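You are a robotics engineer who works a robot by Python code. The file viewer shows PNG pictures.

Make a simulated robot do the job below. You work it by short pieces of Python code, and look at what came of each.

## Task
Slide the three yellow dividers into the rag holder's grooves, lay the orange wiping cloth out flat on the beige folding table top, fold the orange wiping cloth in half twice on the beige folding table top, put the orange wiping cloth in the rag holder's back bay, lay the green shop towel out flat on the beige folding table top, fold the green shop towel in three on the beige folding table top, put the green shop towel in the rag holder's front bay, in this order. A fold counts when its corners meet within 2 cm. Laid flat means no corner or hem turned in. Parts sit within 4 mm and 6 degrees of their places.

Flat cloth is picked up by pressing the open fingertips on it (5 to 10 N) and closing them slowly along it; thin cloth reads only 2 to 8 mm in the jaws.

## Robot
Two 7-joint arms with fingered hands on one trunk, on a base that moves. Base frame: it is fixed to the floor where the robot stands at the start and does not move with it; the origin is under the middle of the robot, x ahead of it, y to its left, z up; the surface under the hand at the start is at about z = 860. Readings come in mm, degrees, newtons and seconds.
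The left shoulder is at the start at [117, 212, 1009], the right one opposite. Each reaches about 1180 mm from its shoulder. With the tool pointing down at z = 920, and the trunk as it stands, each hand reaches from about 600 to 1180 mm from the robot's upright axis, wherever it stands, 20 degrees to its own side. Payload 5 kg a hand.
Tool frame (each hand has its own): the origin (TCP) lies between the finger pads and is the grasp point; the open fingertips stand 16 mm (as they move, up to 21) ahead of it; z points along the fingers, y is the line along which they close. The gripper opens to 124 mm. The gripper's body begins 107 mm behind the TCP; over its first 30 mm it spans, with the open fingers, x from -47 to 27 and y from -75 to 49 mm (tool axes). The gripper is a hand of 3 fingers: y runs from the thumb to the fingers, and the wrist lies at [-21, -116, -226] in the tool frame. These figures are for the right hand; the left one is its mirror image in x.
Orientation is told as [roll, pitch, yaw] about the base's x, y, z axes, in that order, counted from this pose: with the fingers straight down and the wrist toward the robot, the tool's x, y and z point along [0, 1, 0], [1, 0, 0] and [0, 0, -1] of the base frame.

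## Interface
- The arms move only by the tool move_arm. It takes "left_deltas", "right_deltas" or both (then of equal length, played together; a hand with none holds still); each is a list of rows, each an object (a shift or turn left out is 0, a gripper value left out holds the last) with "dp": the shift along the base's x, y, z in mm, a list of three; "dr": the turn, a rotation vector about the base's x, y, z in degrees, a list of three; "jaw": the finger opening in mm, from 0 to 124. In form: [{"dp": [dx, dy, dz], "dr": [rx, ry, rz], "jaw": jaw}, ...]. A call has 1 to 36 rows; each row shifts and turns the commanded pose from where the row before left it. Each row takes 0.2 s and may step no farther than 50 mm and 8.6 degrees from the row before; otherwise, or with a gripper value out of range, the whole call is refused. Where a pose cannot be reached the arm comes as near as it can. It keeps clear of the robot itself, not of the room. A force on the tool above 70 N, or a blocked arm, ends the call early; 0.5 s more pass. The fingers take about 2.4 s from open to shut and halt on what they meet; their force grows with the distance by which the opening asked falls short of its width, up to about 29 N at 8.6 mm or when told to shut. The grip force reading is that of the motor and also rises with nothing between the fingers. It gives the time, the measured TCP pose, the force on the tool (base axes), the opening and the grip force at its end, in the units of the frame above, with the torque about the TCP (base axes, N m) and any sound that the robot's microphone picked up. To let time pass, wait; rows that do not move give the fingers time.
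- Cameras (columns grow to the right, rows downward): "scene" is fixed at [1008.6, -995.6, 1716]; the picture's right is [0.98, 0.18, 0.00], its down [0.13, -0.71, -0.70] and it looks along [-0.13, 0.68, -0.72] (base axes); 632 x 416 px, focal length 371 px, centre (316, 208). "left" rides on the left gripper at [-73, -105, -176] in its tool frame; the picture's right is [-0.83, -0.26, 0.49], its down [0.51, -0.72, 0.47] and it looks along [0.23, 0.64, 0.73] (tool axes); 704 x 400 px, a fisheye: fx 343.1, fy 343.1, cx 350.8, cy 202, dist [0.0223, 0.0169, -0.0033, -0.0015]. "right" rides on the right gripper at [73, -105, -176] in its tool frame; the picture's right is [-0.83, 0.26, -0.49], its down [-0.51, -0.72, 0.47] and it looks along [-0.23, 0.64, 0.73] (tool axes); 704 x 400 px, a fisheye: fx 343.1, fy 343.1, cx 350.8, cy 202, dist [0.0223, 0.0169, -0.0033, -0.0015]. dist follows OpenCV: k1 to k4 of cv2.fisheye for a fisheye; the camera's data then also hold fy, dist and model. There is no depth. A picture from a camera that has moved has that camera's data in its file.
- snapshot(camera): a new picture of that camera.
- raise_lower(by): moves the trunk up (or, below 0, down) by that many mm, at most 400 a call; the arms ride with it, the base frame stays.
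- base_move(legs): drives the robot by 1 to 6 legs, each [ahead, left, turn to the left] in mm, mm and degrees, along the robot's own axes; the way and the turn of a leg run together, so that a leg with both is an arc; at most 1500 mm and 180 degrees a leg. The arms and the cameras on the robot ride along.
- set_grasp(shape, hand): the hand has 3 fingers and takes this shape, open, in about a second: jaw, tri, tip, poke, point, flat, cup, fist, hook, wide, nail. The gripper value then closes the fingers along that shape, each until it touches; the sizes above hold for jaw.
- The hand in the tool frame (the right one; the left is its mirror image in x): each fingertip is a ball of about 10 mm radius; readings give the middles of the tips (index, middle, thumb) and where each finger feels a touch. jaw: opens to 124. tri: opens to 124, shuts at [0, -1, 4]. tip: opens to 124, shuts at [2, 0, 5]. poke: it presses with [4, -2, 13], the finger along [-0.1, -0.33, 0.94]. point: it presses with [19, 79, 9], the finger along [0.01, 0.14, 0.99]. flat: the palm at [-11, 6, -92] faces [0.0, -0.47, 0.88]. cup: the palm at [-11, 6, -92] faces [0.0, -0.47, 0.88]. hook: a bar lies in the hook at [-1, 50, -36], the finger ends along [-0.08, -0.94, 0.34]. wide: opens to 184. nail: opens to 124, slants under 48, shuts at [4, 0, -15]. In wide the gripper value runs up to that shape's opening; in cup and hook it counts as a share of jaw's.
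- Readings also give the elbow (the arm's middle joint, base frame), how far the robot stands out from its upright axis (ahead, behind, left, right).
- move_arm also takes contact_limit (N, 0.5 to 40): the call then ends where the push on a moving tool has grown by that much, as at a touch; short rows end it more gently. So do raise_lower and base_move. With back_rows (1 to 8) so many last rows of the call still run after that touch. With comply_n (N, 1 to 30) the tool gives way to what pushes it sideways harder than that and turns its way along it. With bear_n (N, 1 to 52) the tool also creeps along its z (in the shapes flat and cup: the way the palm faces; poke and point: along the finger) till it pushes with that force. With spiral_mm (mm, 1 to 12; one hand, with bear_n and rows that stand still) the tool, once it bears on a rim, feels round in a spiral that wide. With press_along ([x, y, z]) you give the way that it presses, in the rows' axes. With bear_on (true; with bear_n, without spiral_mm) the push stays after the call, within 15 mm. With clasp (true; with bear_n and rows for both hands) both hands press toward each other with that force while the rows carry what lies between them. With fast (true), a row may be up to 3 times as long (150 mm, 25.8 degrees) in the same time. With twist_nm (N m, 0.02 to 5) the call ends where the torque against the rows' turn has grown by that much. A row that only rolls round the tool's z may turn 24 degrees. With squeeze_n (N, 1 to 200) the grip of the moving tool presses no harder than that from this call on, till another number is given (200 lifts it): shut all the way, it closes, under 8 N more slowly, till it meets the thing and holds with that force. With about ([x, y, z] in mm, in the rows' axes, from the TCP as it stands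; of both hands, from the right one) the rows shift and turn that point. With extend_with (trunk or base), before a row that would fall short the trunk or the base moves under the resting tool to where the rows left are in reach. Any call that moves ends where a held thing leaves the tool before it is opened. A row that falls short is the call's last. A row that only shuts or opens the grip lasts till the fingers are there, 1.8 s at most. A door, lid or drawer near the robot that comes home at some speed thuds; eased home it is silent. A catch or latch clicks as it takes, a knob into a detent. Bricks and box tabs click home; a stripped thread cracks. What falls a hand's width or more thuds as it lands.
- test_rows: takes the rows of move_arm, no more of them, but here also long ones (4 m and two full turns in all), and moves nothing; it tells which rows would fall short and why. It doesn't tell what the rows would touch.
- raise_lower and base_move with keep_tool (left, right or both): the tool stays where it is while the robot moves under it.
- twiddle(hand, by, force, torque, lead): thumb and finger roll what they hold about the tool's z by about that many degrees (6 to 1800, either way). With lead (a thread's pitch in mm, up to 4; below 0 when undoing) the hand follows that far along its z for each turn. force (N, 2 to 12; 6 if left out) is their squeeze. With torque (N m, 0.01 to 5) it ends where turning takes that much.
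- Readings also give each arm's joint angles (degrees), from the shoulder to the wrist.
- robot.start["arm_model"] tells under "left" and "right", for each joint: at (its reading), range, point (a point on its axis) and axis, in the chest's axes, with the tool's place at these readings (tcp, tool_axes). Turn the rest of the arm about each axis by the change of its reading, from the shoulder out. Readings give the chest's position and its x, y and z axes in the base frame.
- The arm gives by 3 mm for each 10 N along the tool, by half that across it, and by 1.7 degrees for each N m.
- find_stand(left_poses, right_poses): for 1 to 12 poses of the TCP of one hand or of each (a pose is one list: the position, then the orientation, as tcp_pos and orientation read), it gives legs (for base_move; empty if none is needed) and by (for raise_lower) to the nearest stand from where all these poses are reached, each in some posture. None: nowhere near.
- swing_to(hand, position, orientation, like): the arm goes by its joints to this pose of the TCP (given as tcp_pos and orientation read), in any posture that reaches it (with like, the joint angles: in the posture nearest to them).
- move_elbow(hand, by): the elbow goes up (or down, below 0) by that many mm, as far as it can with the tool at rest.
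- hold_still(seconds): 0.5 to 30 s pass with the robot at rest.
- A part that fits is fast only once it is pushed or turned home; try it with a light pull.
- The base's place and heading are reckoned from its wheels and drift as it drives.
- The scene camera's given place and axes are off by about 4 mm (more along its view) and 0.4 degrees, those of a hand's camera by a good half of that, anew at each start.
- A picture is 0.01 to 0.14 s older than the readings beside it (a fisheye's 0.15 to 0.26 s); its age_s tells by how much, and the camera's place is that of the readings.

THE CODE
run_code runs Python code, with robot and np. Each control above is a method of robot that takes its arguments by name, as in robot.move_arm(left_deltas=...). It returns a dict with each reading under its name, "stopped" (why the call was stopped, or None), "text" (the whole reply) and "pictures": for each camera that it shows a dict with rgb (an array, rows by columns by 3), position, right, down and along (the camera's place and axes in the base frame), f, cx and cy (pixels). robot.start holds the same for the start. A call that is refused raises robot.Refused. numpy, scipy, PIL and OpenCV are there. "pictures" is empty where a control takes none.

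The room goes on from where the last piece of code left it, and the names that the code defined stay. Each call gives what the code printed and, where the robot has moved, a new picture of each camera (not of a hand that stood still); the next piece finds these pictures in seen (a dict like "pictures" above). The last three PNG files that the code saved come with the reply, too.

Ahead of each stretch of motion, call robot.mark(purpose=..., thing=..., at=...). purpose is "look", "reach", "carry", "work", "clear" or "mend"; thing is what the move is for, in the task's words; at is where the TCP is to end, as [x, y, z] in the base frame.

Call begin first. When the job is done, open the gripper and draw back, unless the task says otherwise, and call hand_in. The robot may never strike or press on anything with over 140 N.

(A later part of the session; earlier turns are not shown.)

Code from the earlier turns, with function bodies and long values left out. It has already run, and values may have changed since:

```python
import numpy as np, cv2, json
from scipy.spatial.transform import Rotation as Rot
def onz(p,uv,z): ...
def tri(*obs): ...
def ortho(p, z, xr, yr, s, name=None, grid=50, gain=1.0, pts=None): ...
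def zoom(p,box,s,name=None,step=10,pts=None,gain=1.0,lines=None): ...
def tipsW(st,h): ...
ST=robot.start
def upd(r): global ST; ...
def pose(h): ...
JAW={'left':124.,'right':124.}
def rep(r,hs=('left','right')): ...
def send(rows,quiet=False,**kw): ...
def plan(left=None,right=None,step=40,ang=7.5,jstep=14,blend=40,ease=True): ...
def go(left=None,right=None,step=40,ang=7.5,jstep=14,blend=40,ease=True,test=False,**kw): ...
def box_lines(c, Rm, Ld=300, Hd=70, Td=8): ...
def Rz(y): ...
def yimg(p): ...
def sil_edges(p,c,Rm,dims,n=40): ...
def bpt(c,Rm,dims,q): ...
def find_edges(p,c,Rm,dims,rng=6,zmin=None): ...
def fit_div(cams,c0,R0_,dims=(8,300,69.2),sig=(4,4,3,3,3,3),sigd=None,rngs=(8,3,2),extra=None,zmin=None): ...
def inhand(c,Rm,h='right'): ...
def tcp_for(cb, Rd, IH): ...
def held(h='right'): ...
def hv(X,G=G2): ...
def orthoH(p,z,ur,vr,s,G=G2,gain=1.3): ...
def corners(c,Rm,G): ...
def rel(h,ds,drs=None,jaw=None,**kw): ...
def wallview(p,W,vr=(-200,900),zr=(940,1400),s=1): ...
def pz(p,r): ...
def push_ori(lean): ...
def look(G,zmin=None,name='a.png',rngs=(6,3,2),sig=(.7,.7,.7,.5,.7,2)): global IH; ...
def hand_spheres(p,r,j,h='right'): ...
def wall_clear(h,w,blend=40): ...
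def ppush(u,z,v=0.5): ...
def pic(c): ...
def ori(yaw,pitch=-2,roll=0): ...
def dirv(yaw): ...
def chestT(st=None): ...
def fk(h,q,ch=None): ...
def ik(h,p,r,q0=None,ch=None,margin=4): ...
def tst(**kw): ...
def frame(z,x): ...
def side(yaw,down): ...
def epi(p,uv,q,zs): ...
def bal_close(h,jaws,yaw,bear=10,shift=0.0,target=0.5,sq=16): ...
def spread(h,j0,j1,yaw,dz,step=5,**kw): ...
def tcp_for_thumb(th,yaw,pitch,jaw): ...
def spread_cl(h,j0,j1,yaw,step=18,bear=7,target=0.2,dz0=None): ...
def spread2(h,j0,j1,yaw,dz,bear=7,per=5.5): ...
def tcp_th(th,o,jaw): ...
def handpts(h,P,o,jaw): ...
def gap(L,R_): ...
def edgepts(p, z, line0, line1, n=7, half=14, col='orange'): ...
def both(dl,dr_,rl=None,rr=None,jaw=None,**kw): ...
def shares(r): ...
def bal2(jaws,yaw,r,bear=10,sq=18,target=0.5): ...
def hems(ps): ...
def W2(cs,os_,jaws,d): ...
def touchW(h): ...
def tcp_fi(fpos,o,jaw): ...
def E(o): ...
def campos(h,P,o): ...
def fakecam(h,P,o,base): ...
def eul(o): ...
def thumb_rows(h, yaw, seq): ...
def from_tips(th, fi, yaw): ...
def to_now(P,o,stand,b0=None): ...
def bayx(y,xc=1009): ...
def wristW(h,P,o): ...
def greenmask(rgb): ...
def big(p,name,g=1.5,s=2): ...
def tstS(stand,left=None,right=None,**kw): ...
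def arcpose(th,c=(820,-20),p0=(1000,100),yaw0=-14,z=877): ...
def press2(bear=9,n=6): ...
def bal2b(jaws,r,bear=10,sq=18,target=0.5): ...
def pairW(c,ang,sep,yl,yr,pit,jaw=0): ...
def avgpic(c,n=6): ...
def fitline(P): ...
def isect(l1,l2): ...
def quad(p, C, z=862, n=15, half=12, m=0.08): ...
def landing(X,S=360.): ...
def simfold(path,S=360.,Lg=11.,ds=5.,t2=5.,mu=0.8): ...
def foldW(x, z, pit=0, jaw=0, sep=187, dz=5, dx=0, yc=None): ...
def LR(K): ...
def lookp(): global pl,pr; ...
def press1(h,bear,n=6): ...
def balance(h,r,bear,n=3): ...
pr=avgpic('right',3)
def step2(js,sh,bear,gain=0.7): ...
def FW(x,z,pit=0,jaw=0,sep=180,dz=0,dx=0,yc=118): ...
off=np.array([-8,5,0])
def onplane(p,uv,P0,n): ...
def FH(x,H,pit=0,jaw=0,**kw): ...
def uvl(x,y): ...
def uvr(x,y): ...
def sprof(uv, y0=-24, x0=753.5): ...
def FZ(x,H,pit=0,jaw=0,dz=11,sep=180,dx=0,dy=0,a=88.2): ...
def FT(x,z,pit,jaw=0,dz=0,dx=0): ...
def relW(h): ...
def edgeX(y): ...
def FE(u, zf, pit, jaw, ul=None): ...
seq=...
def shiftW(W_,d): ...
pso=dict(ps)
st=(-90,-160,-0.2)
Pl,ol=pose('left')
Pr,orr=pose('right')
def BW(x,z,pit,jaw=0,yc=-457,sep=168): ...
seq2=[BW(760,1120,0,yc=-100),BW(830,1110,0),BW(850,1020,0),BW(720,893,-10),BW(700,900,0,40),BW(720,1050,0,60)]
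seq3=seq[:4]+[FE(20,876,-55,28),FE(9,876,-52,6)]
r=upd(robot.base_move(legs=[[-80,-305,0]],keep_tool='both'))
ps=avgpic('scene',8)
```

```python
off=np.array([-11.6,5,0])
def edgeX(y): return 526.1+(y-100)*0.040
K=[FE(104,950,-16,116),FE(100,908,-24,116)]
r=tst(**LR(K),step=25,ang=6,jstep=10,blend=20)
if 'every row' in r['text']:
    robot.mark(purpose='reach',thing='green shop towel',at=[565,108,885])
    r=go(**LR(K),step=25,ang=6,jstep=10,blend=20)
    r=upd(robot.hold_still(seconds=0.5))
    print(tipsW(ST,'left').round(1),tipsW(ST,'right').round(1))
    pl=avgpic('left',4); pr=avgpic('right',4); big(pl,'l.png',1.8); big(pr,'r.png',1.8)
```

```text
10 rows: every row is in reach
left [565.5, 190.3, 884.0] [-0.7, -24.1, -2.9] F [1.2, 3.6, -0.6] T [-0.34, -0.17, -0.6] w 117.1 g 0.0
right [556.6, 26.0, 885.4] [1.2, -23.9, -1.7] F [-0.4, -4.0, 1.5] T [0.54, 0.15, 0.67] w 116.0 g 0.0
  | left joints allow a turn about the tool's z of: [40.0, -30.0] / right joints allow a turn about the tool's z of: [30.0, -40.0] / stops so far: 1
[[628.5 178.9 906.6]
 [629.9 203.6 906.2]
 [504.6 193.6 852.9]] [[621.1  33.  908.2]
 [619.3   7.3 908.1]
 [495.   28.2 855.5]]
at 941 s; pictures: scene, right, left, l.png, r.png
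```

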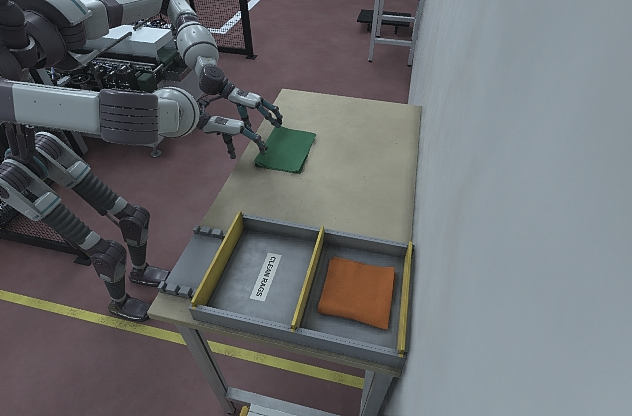

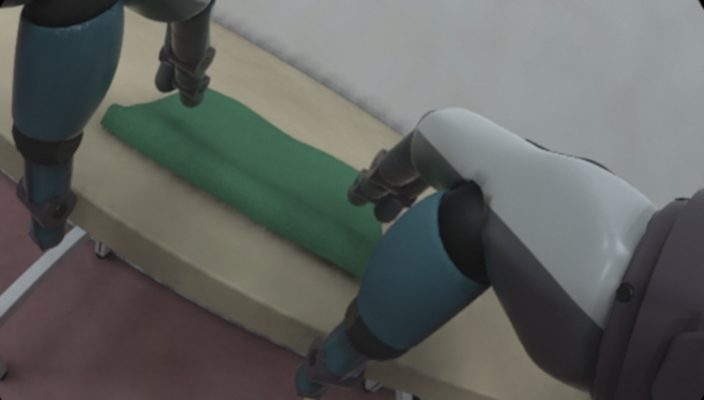

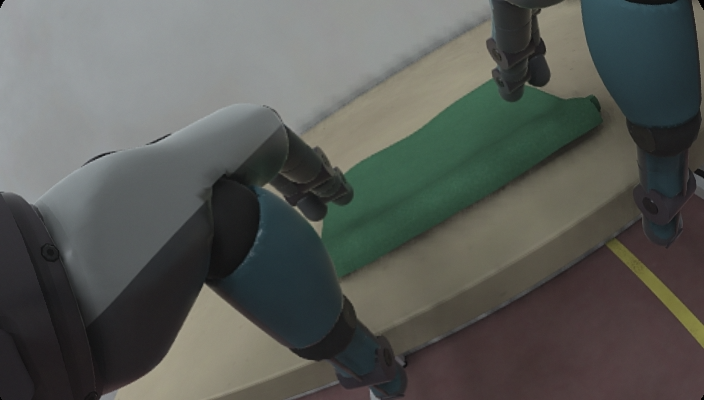

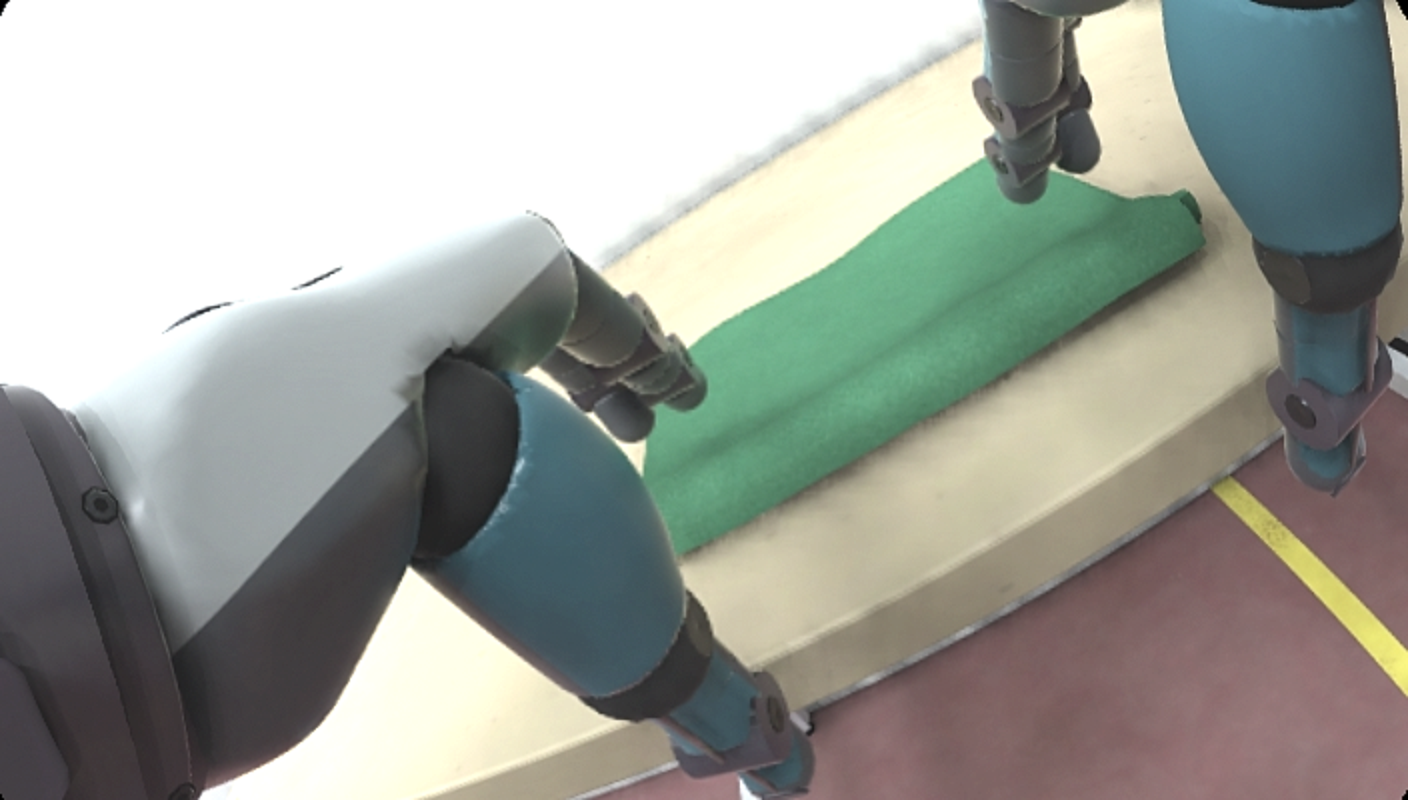

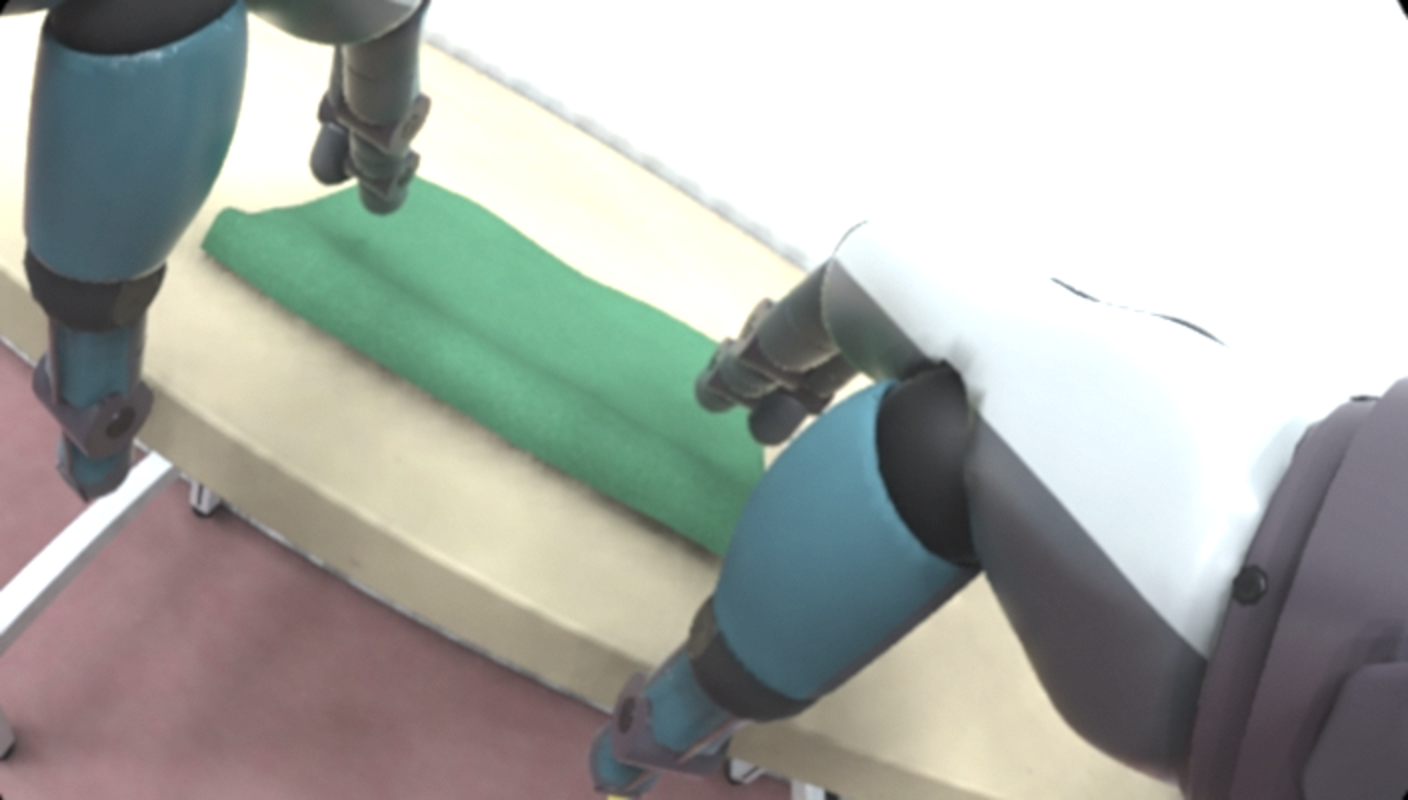

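```python
ex=np.array([1.,0,0])
print('hem L',onplane(pr,(101,122.5),np.array([597,0,0.]),ex).round(1),'crest L',onplane(pr,(114,104),np.array([609,0,0.]),ex).round(1))
print('hem R',onplane(pl,(602.7,121.5),np.array([583,0,0.]),ex).round(1),'crest R',onplane(pl,(590,97),np.array([603,0,0.]),ex).round(1),'nose R',onplane(pl,(600,107),np.array([593.5,0,0.]),ex).round(1))
for uv,x in (((150,157),594),((220,198.5),592),((300,247),589),((355,277),585)): print(onplane(pr,uv,np.array([x,0,0.]),ex).round(1))
zoom(pl,(540,70,630,170),10,'l.png',step=10,gain=2.0); zoom(pr,(80,80,180,180),10,'r.png',step=10,gain=2.0)
# table edge
for uv in ((400,325),(480,281),(560,232),(630,187)): print('edge',onz(pl,uv,860.5).round(1), edgeX(onz(pl,uv,860.5)[1]).round(1))
for uv in ((80,195),(160,246),(250,302),(310,331)): print('edge',onz(pr,uv,860.5).round(1), edgeX(onz(pr,uv,860.5)[1]).round(1))
print(onplane(pl,(480,317),np.array([526,0,0.]),ex).round(1))
```

```text
hem L [597.  233.2 862.8] crest L [609.  233.2 875.3]
hem R [583.  -10.3 865. ] crest R [603.  -19.4 875.4] nose R [593.5 -19.1 869.4]
[594.  182.9 861.2]
[592.  121.8 861.9]
[589.   54.1 860. ]
[585.    6.9 861.1]
edge [527.7 176.9 860.5] 529.2
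edge [527.5 126.4 860.5] 527.2
edge [526.3  74.8 860.5] 525.1
edge [522.8  24.9 860.5] 523.1
edge [526.2 192.9 860.5] 529.8
edge [525.  135.  860.5] 527.5
edge [519.3  75.6 860.5] 525.1
edge [518.1  37.  860.5] 523.6
[526.  136.4 834.8]
at 941 s; pictures: l.png, r.png
```

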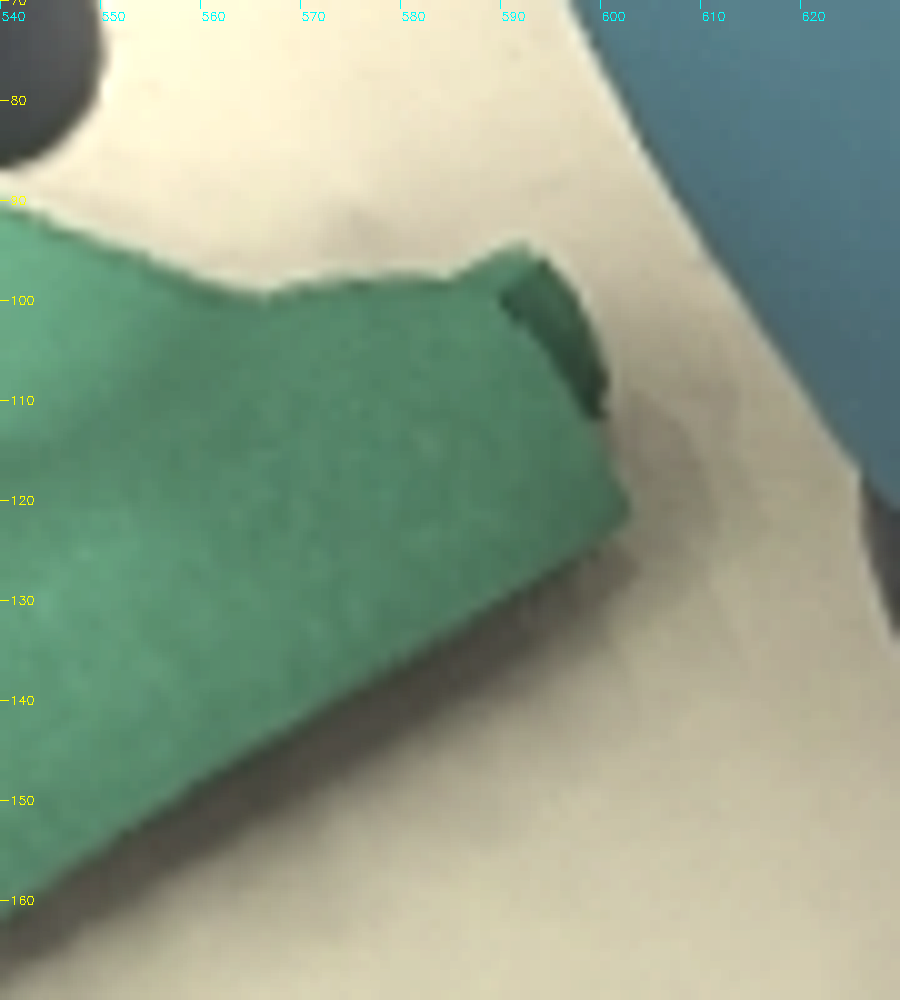

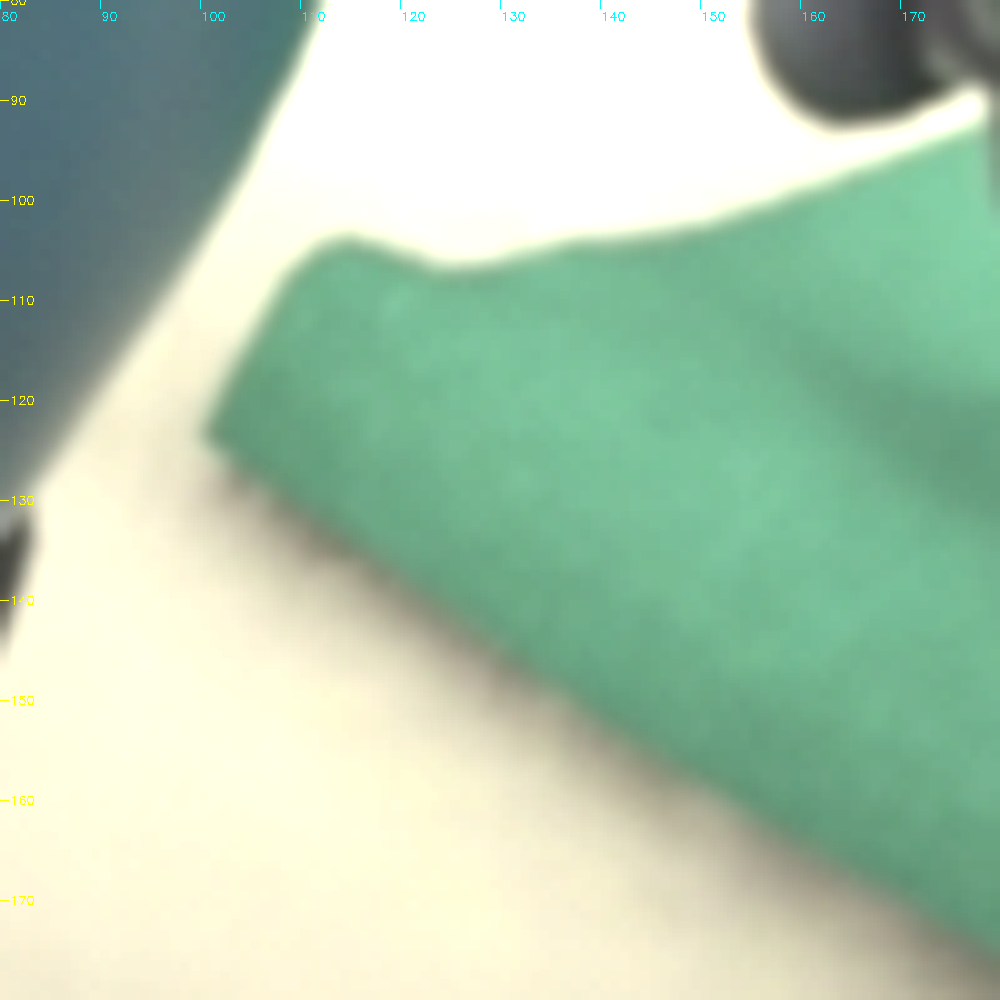

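```python
def FE(u,zf,pit,jaw,ul=None,yl=199,yr=15):
    out=[]
    for y0,uu in ((yl,u if ul is None else ul),(yr,u)):
        y=y0+(100-uu)*0.04; o=ori(-2.3,pit)
        out.append((tcp_fi([edgeX(y)+uu,y,zf],o,jaw),o,jaw))
    return tuple(out)
K=[FE(84,900,-24,116),FE(81,880,-24,116)]
r=tst(**LR(K),step=10,blend=6)
if 'every row' in r['text']:
    robot.mark(purpose='work',thing='green shop towel',at=[545,108,852])
    r=go(**LR(K),step=10,blend=6)
    r=both([[0,0,-1]]*3+[[0,0,0]]*2,[[0,0,-1]]*3+[[0,0,0]]*2,bear_n=7,press_along=[0,0,-1])
    print(tipsW(ST,'left').round(1),tipsW(ST,'right').round(1))
    pl=avgpic('left',4); pr=avgpic('right',4); big(pl,'l.png',1.6); big(pr,'r.png',1.6)
```

```text
6 rows: every row is in reach
left [547.7, 202.6, 858.4] [0.7, -23.9, -1.8] F [0.1, -0.4, 0.0] T [-0.01, 0.01, 0.0] w 117.1 g 0.0
right [540.9, 17.8, 857.4] [-0.8, -24.4, -2.8] F [0.4, 0.5, -0.2] T [-0.02, -0.04, 0.04] w 116.0 g 0.1
  | left joints allow a turn about the tool's z of: [40.0, -40.0] / right joints allow a turn about the tool's z of: [40.0, -40.0] / stops so far: 1
left [546.5, 203.7, 847.9] [0.8, -24.7, -1.8] F [0.7, 0.9, 6.4] T [-0.03, -0.35, 0.04] w 117.0 g 0.0
right [539.7, 17.7, 847.0] [-0.9, -24.9, -2.7] F [-0.3, 1.6, 5.7] T [-0.05, -0.32, 0.03] w 117.1 g 0.1
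  | left joints allow a turn about the tool's z of: [40.0, -40.0] / right joints allow a turn about the tool's z of: [40.0, -40.0] / stops so far: 1
[[609.5 193.7 871.3]
 [610.2 217.5 871.9]
 [485.9 205.9 816.5]] [[603.9  21.8 870.5]
 [604.   -1.2 871.8]
 [478.6  21.1 815.8]]
at 945 s; pictures: scene, right, left, l.png, r.png
```

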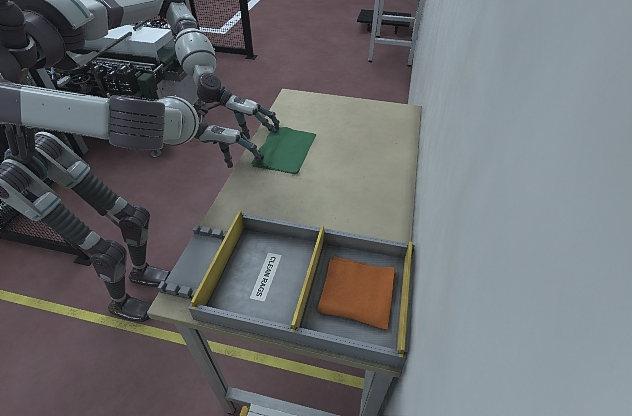

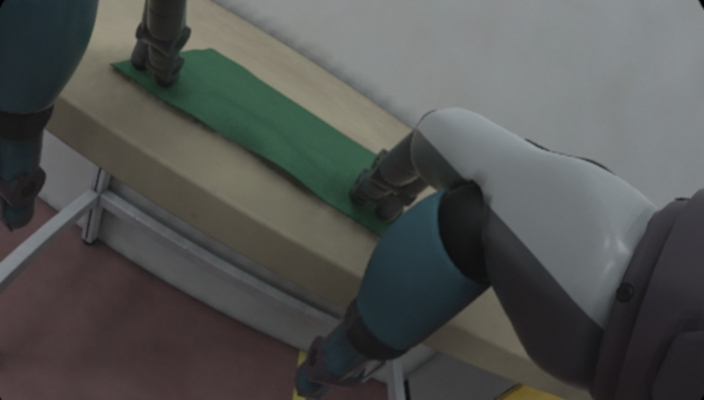

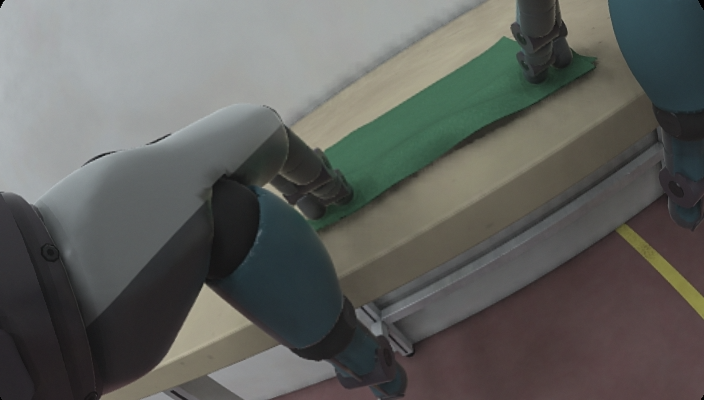

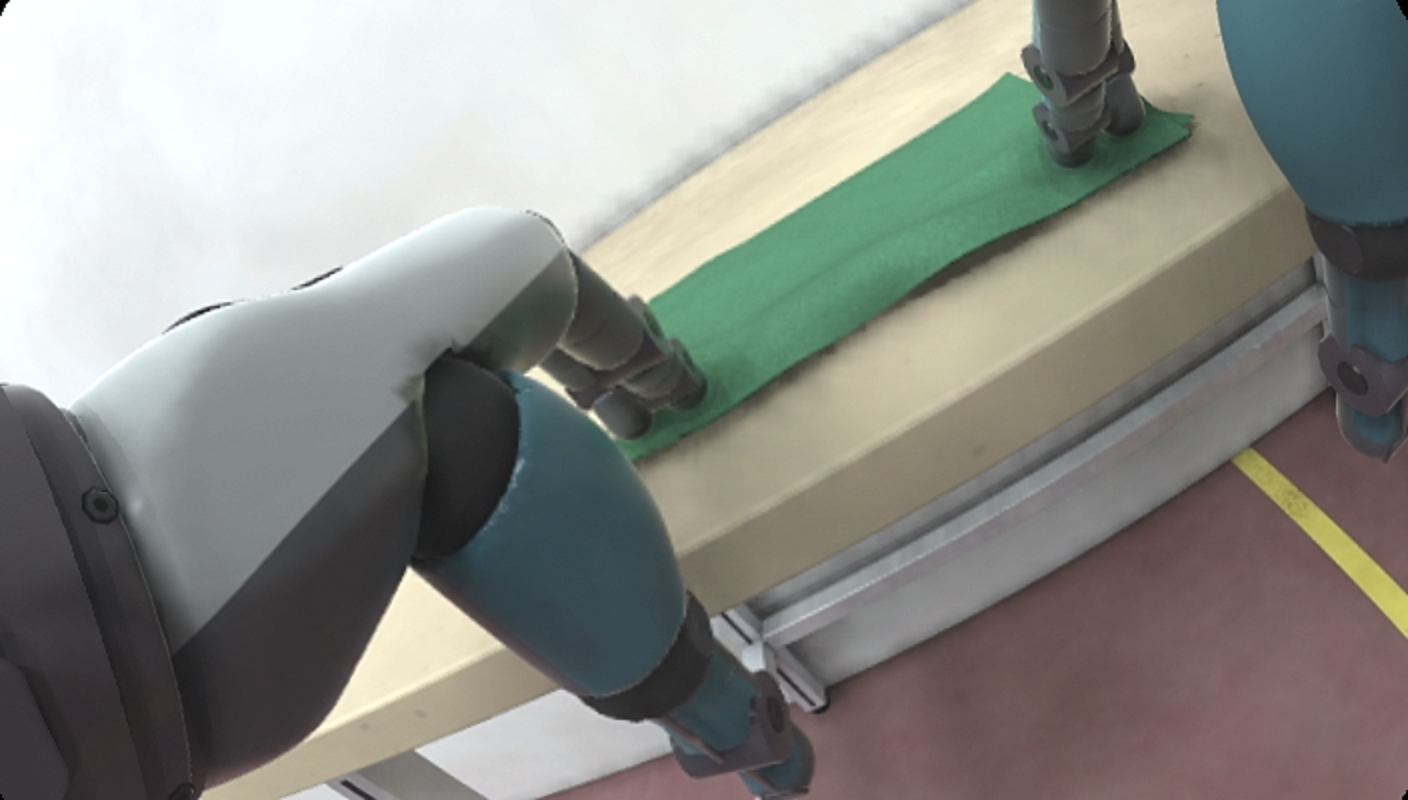

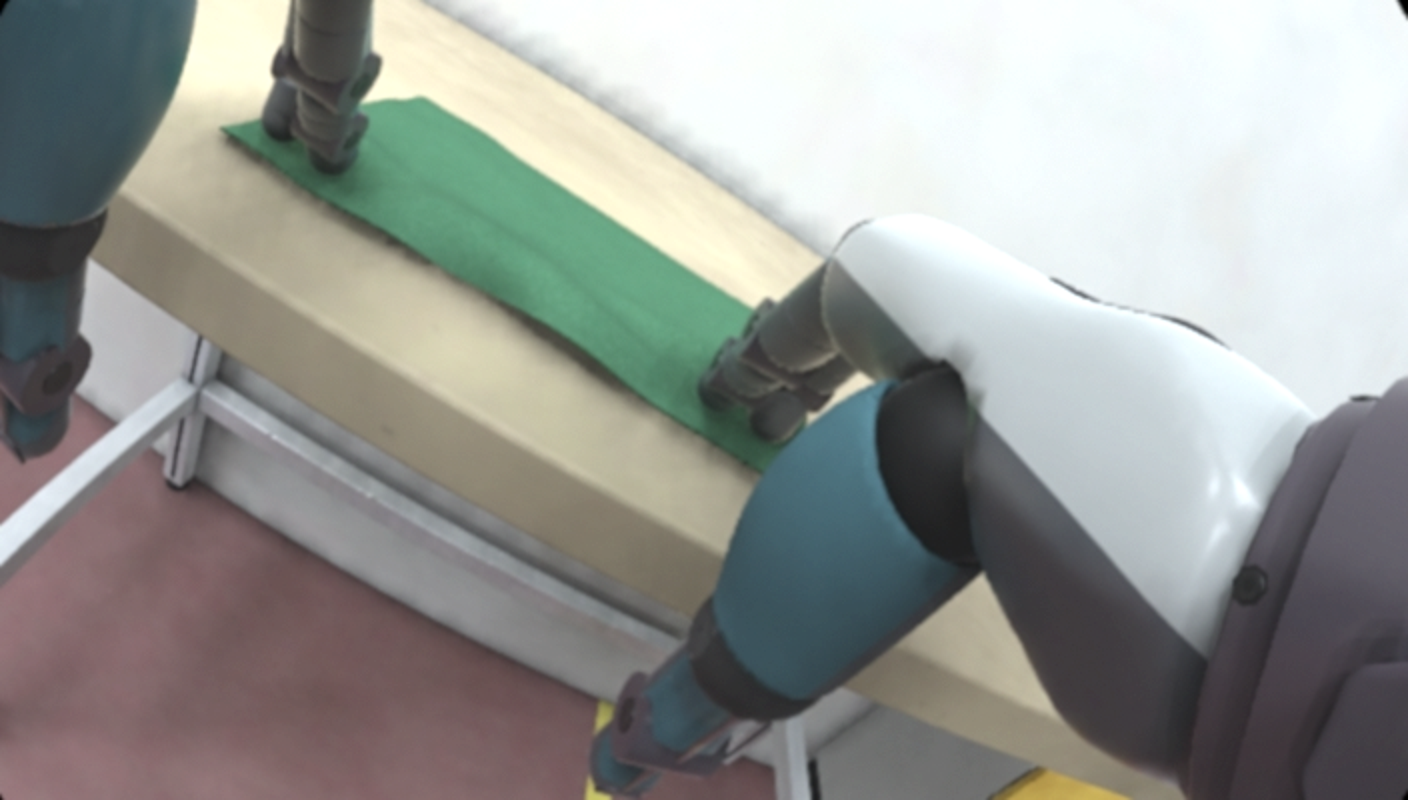

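```python
robot.mark(purpose='reach',thing='green shop towel',at=[556,108,876])
D=[[0,0,5],[2,0,12],[8,0,10]]
r=both(D,D)
r=upd(robot.hold_still(seconds=0.8))
print(tipsW(ST,'left').round(1),tipsW(ST,'right').round(1))
pl=avgpic('left',4); pr=avgpic('right',4); ps=avgpic('scene',12)
zoom(pl,(320,40,640,290),4,'l.png',step=20,gain=2.0); zoom(pr,(70,50,390,300),4,'r.png',step=20,gain=2.0); zoom(ps,(245,115,325,185),14,'s.png',step=5,gain=1.8)
```

```text
left [555.5, 204.2, 870.7] [0.7, -23.9, -1.8] F [0.5, -0.3, -0.9] T [0.03, 0.0, 0.02] w 115.3 g 0.0
right [552.2, 18.7, 872.3] [-0.9, -24.3, -2.8] F [-0.9, 0.0, 0.2] T [0.0, 0.0, 0.01] w 116.4 g 0.1
  | left joints allow a turn about the tool's z of: [30.0, -40.0] / right joints allow a turn about the tool's z of: [40.0, -40.0] / stops so far: 1
[[619.8 193.7 893.7]
 [621.  217.2 894.4]
 [495.6 206.8 840.3]] [[611.8  24.  891.8]
 [614.4  -0.1 895.1]
 [491.1  22.2 841.6]]
at 947 s; pictures: scene, right, left, l.png, r.png, s.png
```

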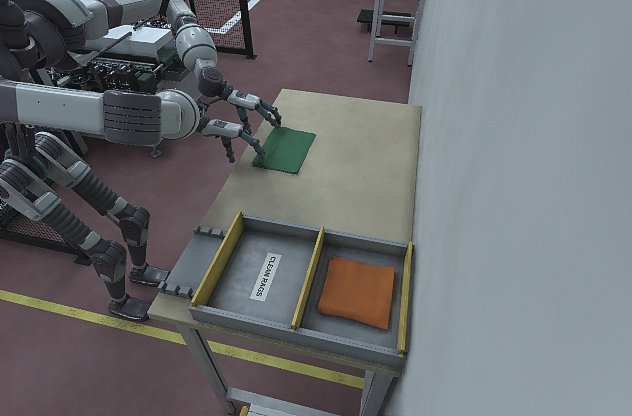

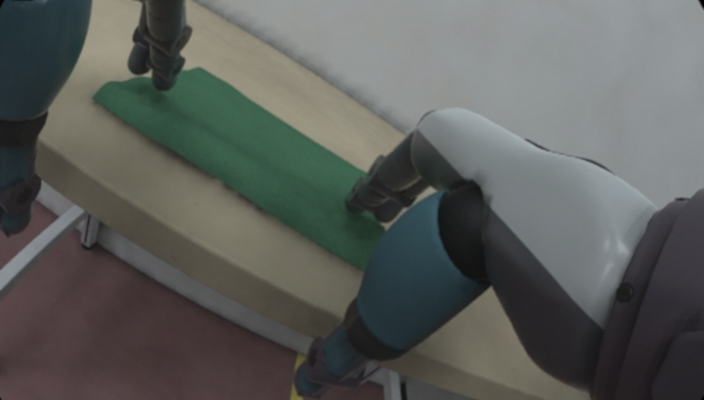

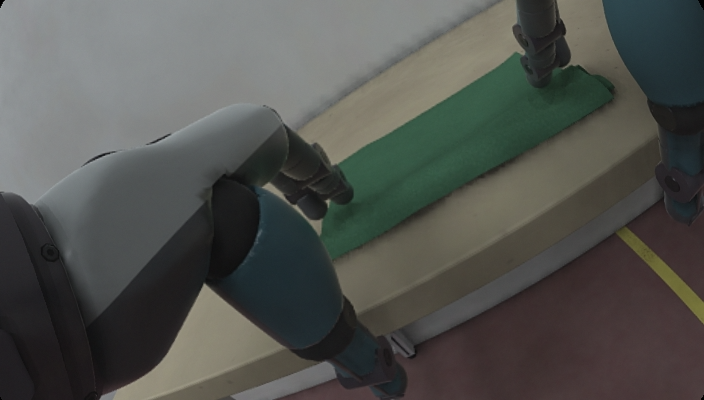

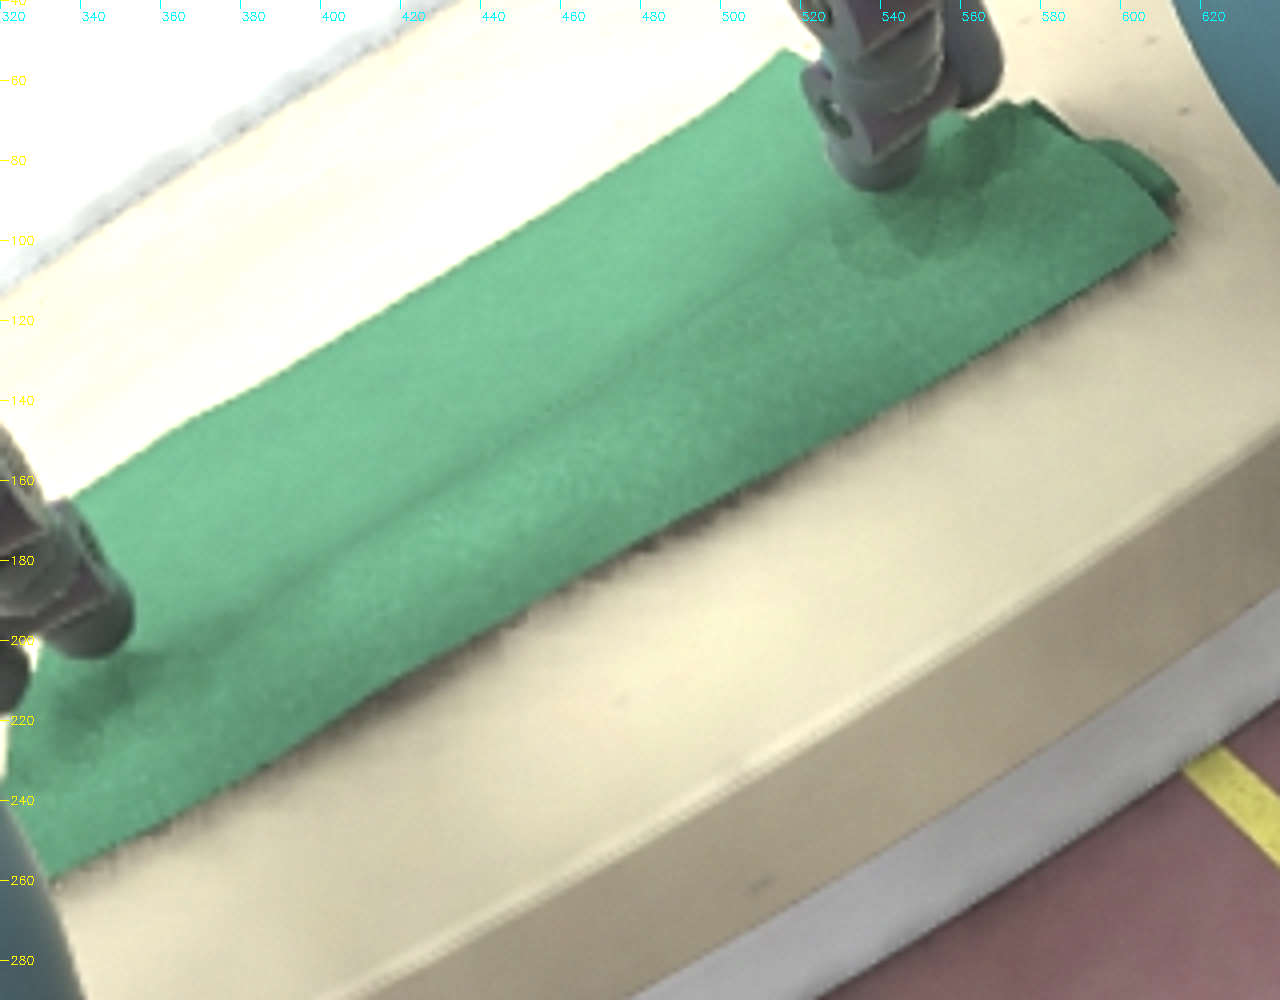

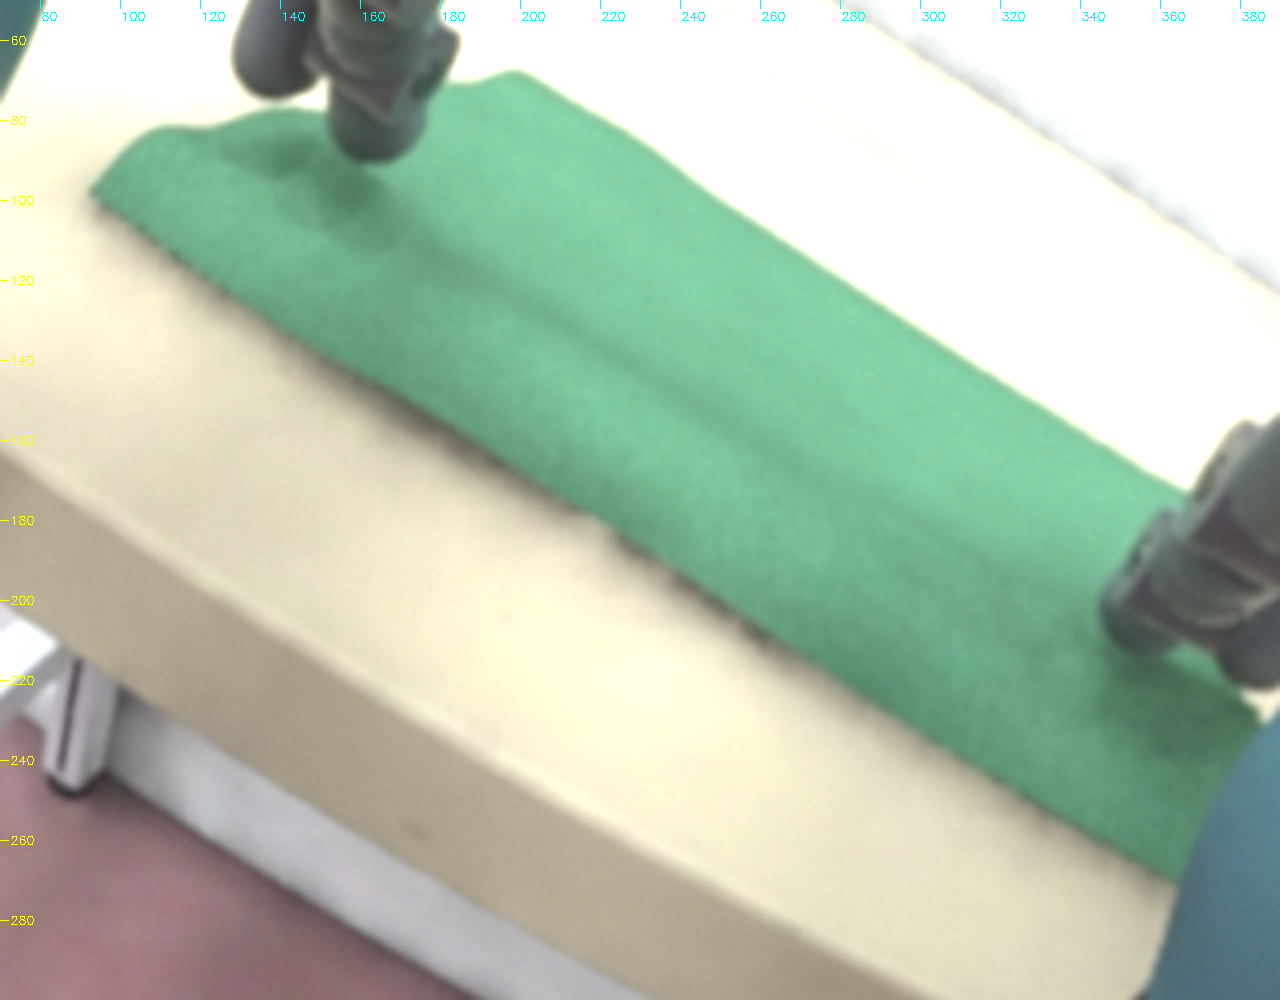

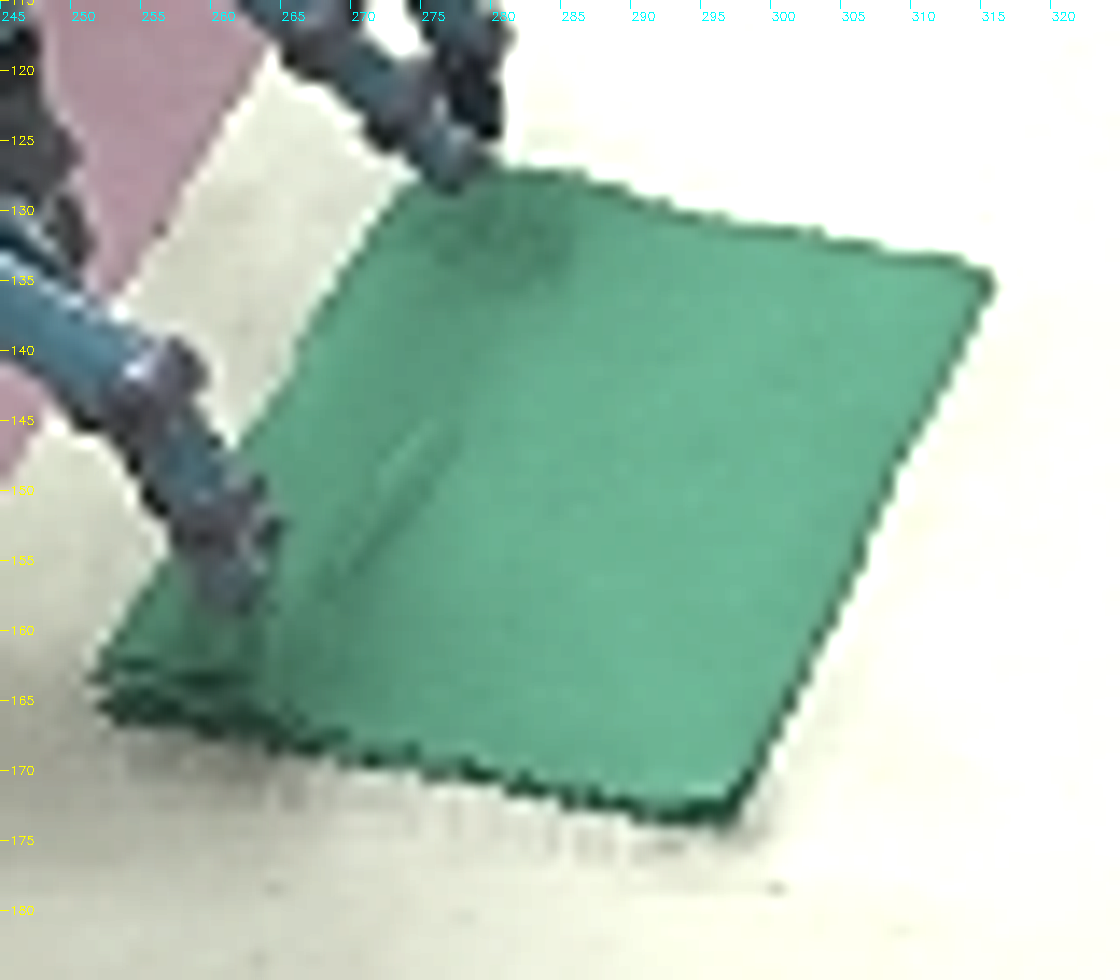

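```python
pso=dict(ps); pso['position']=np.array(ps['position'])+off
print('hem R',tri((pso,(251.2,163.6)),(pl,(613.5,98))),'fold R',tri((pso,(252,165.8)),(pl,(614.8,88))))
print('hem L',onz(pr,(92,98),864).round(1))
for uv in ((560,130),(500,165),(420,207),(335,259)): print(onz(pl,uv,863).round(1))
for uv in ((130,126),(200,168),(280,222),(362,270)): print(onz(pr,uv,863).round(1))
for uv in ((420,278),(500,236),(560,198),(630,154)): q=onz(pl,uv,860.5); print('edge',q.round(1), round(q[0]-edgeX(q[1]),1))
for uv in ((80,169),(160,221),(240,268),(270,285)): q=onz(pr,uv,860.5); print('edge',q.round(1), round(q[0]-edgeX(q[1]),1))
print('far',onz(pso,(297.4,173.9),862.5).round(1),onz(pso,(316,135),866).round(1))
```

```text
hem R (array([572.7,  -5.8, 864.8]), [0.1, 0.3]) fold R (array([580. , -16.4, 865.2]), [0.3, 1.3])
hem L [589.9 229.7 864. ]
[579.8  39.4 863. ]
[584.3  87.5 863. ]
[593.2 148.2 863. ]
[592.2 219.9 863. ]
[586.7 191.3 863. ]
[586.7 132.8 863. ]
[577.7  67.7 863. ]
[573.    0.4 863. ]
edge [532.8 165.4 860.5] 4.0
edge [529.  116.5 860.5] 2.2
edge [528.3  77.7 860.5] 3.1
edge [524.4  28.7 860.5] 1.1
edge [526.7 186.8 860.5] -2.8
edge [525.1 131.4 860.5] -2.3
edge [523.1  81.5 860.5] -2.3
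edge [521.7  62.7 860.5] -2.9
far [747.1 -26.5 862.5] [768.6 209.7 866. ]
at 947 s; pictures: none, as the robot has not moved
```

```python
K=[FE(87,877,-24,116,ul=93)]
robot.mark(purpose='reach',thing='green shop towel',at=[552,108,850])
r=go(**LR(K),step=8,blend=6,quiet=True)
r=both([[0,0,-1]]*3+[[0,0,0]]*2,[[0,0,-1]]*3+[[0,0,0]]*2,bear_n=4.5,press_along=[0,0,-1])
TL,TR=tipsW(ST,'left'),tipsW(ST,'right'); print(TL.round(1),TR.round(1))
def fmove(h,df,dpit,n,jaw1=None):
    # rows that move the fingers' mean tip by df, pitch by dpit, and the jaw to jaw1
    P,o=pose(h); e=o.as_euler('xyz',degrees=True); j0=JAW[h]; j1=j0 if jaw1 is None else jaw1
    ax=Rot.from_euler('z',-2.3,degrees=True).apply([0,1,0]); ds=[];drs=[];js=[]; prev=tcp_fi([0,0,0],o,j0)
    for k in range(1,n+1):
        t=k/n; oo=Rot.from_rotvec(np.radians(dpit*t)*ax)*o; j=j0+(j1-j0)*t; q=tcp_fi(np.array(df,float)*t,oo,j)
        ds.append(q-prev); prev=q; drs.append(ax*dpit/n); js.append(j)
    return ds,drs,js
def fboth(dfl,dfr,dpit,n,jaw1=None,pause=0,**kw):
    a=fmove('left',dfl,dpit,n,jaw1); b=fmove('right',dfr,dpit,n,jaw1); Z=[[0,0,0]]*pause
    return both(a[0]+Z,b[0]+Z,a[1]+Z,b[1]+Z,jaw=None if jaw1 is None else a[2]+[a[2][-1]]*pause,**kw)
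def uof(h): T=tipsW(ST,h); f=T[:2].mean(0); return f[0]-edgeX(f[1]),f[2]-860.5,T[2,0]-edgeX(T[2,1]),T[2,2]-860.5
Fz=[(r.get(h+'_mean force') or r[h+'_force'])[2] for h in ('left','right')]
if min(Fz)>2.5:
    robot.mark(purpose='work',thing='green shop towel',at=[497,110,828])
    dl=uof('left')[0]-25; dr_=uof('right')[0]-25
    r=fboth([-dl,dl*0.04,0],[-dr_,dr_*0.04,0],-19,12,pause=2,bear_n=4.5,press_along=[0,0,-1])
    print(np.round(uof('left'),1),np.round(uof('right'),1))
    pl=avgpic('left',4); pr=avgpic('right',4); big(pl,'l.png',1.6); big(pr,'r.png',1.6); ps=avgpic('scene',8); zoom(ps,(215,105,315,195),11,'s.png',step=10,gain=1.6)
```

```text
left [561.1, 199.9, 848.4] [0.3, -24.4, -2.4] F [-0.5, -0.4, 4.8] T [0.04, -0.25, 0.01] w 116.2 g 0.2
right [542.9, 16.4, 847.8] [0.3, -24.5, -2.4] F [0.6, -0.1, 5.0] T [-0.04, -0.2, 0.0] w 116.5 g 0.0
  | left joints allow a turn about the tool's z of: [50.0, -120.0] / right joints allow a turn about the tool's z of: [40.0, -30.0] / stops so far: 1
[[624.9 188.7 872. ]
 [627.2 213.2 872. ]
 [500.4 202.8 817.3]] [[606.1  21.7 871.3]
 [606.3  -1.1 871.6]
 [481.6  19.6 817.1]]
at 950 s; pictures: scene, right, left
```

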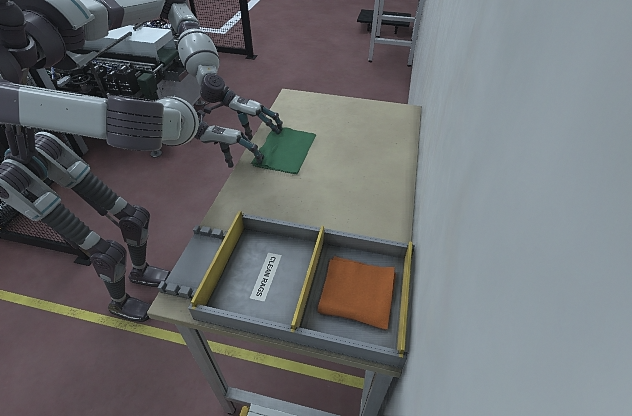

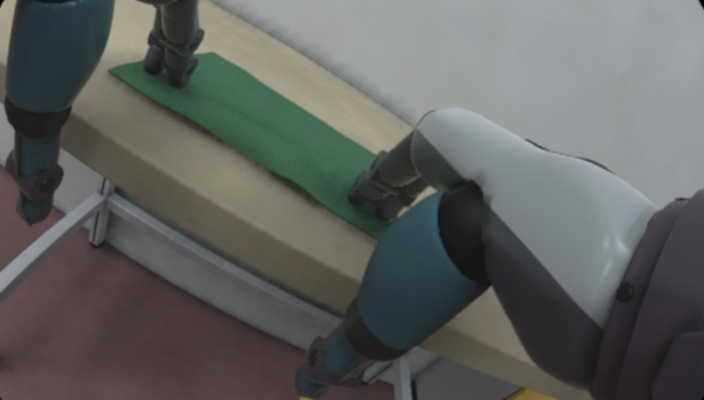

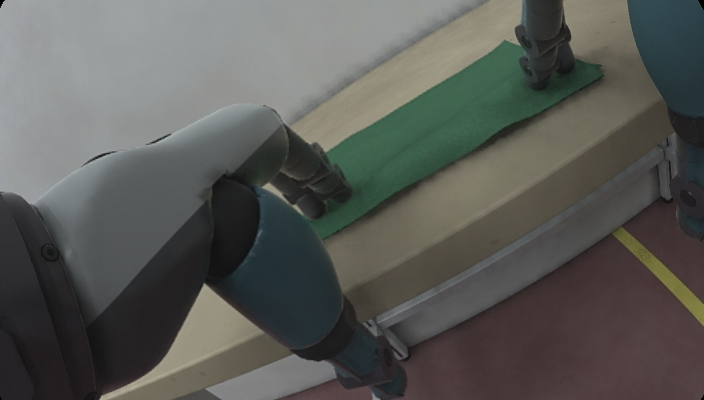

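```python
print(Fz)
dl=uof('left')[0]-26; dr_=uof('right')[0]-24
a=fmove('left',[-dl,dl*0.04,0],-19,12); b=fmove('right',[-dr_,dr_*0.04,0],-19,12)
t=robot.test_rows(left_deltas=[dict(dp=list(map(float,p)),dr=list(map(float,q))) for p,q in zip(a[0],a[1])],right_deltas=[dict(dp=list(map(float,p)),dr=list(map(float,q))) for p,q in zip(b[0],b[1])]); print(t['text'][:200])
if 'every row' in t['text']:
    robot.mark(purpose='work',thing='green shop towel',at=[497,110,828])
    r=fboth([-dl,dl*0.04,0],[-dr_,dr_*0.04,0],-19,12,pause=2,bear_n=4.5,press_along=[0,0,-1])
    print(np.round(uof('left'),1),np.round(uof('right'),1))
    pl=avgpic('left',4); pr=avgpic('right',4); big(pl,'l.png',1.6); big(pr,'r.png',1.6); ps=avgpic('scene',8); zoom(ps,(215,105,315,195),11,'s.png',step=10,gain=1.6)
```

```text
[4.32, 2.46]
every row is in reach
left fingertips at the last pose, as now bent (base frame): [[554.0, 192.0, 869.0], [556.0, 217.0, 870.0], [454.0, 205.0, 778.0]]
right fingertips at the last pose, as now bent (
left [501.6, 203.1, 830.8] [0.1, -42.9, -2.5] F [0.5, 0.3, 2.2] T [0.0, -0.12, -0.01] w 116.6 g 0.0
right [494.6, 20.3, 829.4] [-0.2, -43.1, -2.4] F [-0.4, -0.1, 0.9] T [-0.04, -0.09, -0.01] w 114.5 g 0.0
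  | left joints allow a turn about the tool's z of: [60.0, -40.0] / right joints allow a turn about the tool's z of: [40.0, -20.0] / stops so far: 1
[ 24.7  13.1 -76.4 -78.5] [ 24.1  11.5 -76.7 -79.8]
at 953 s; pictures: scene, right, left, l.png, r.png, s.png
```

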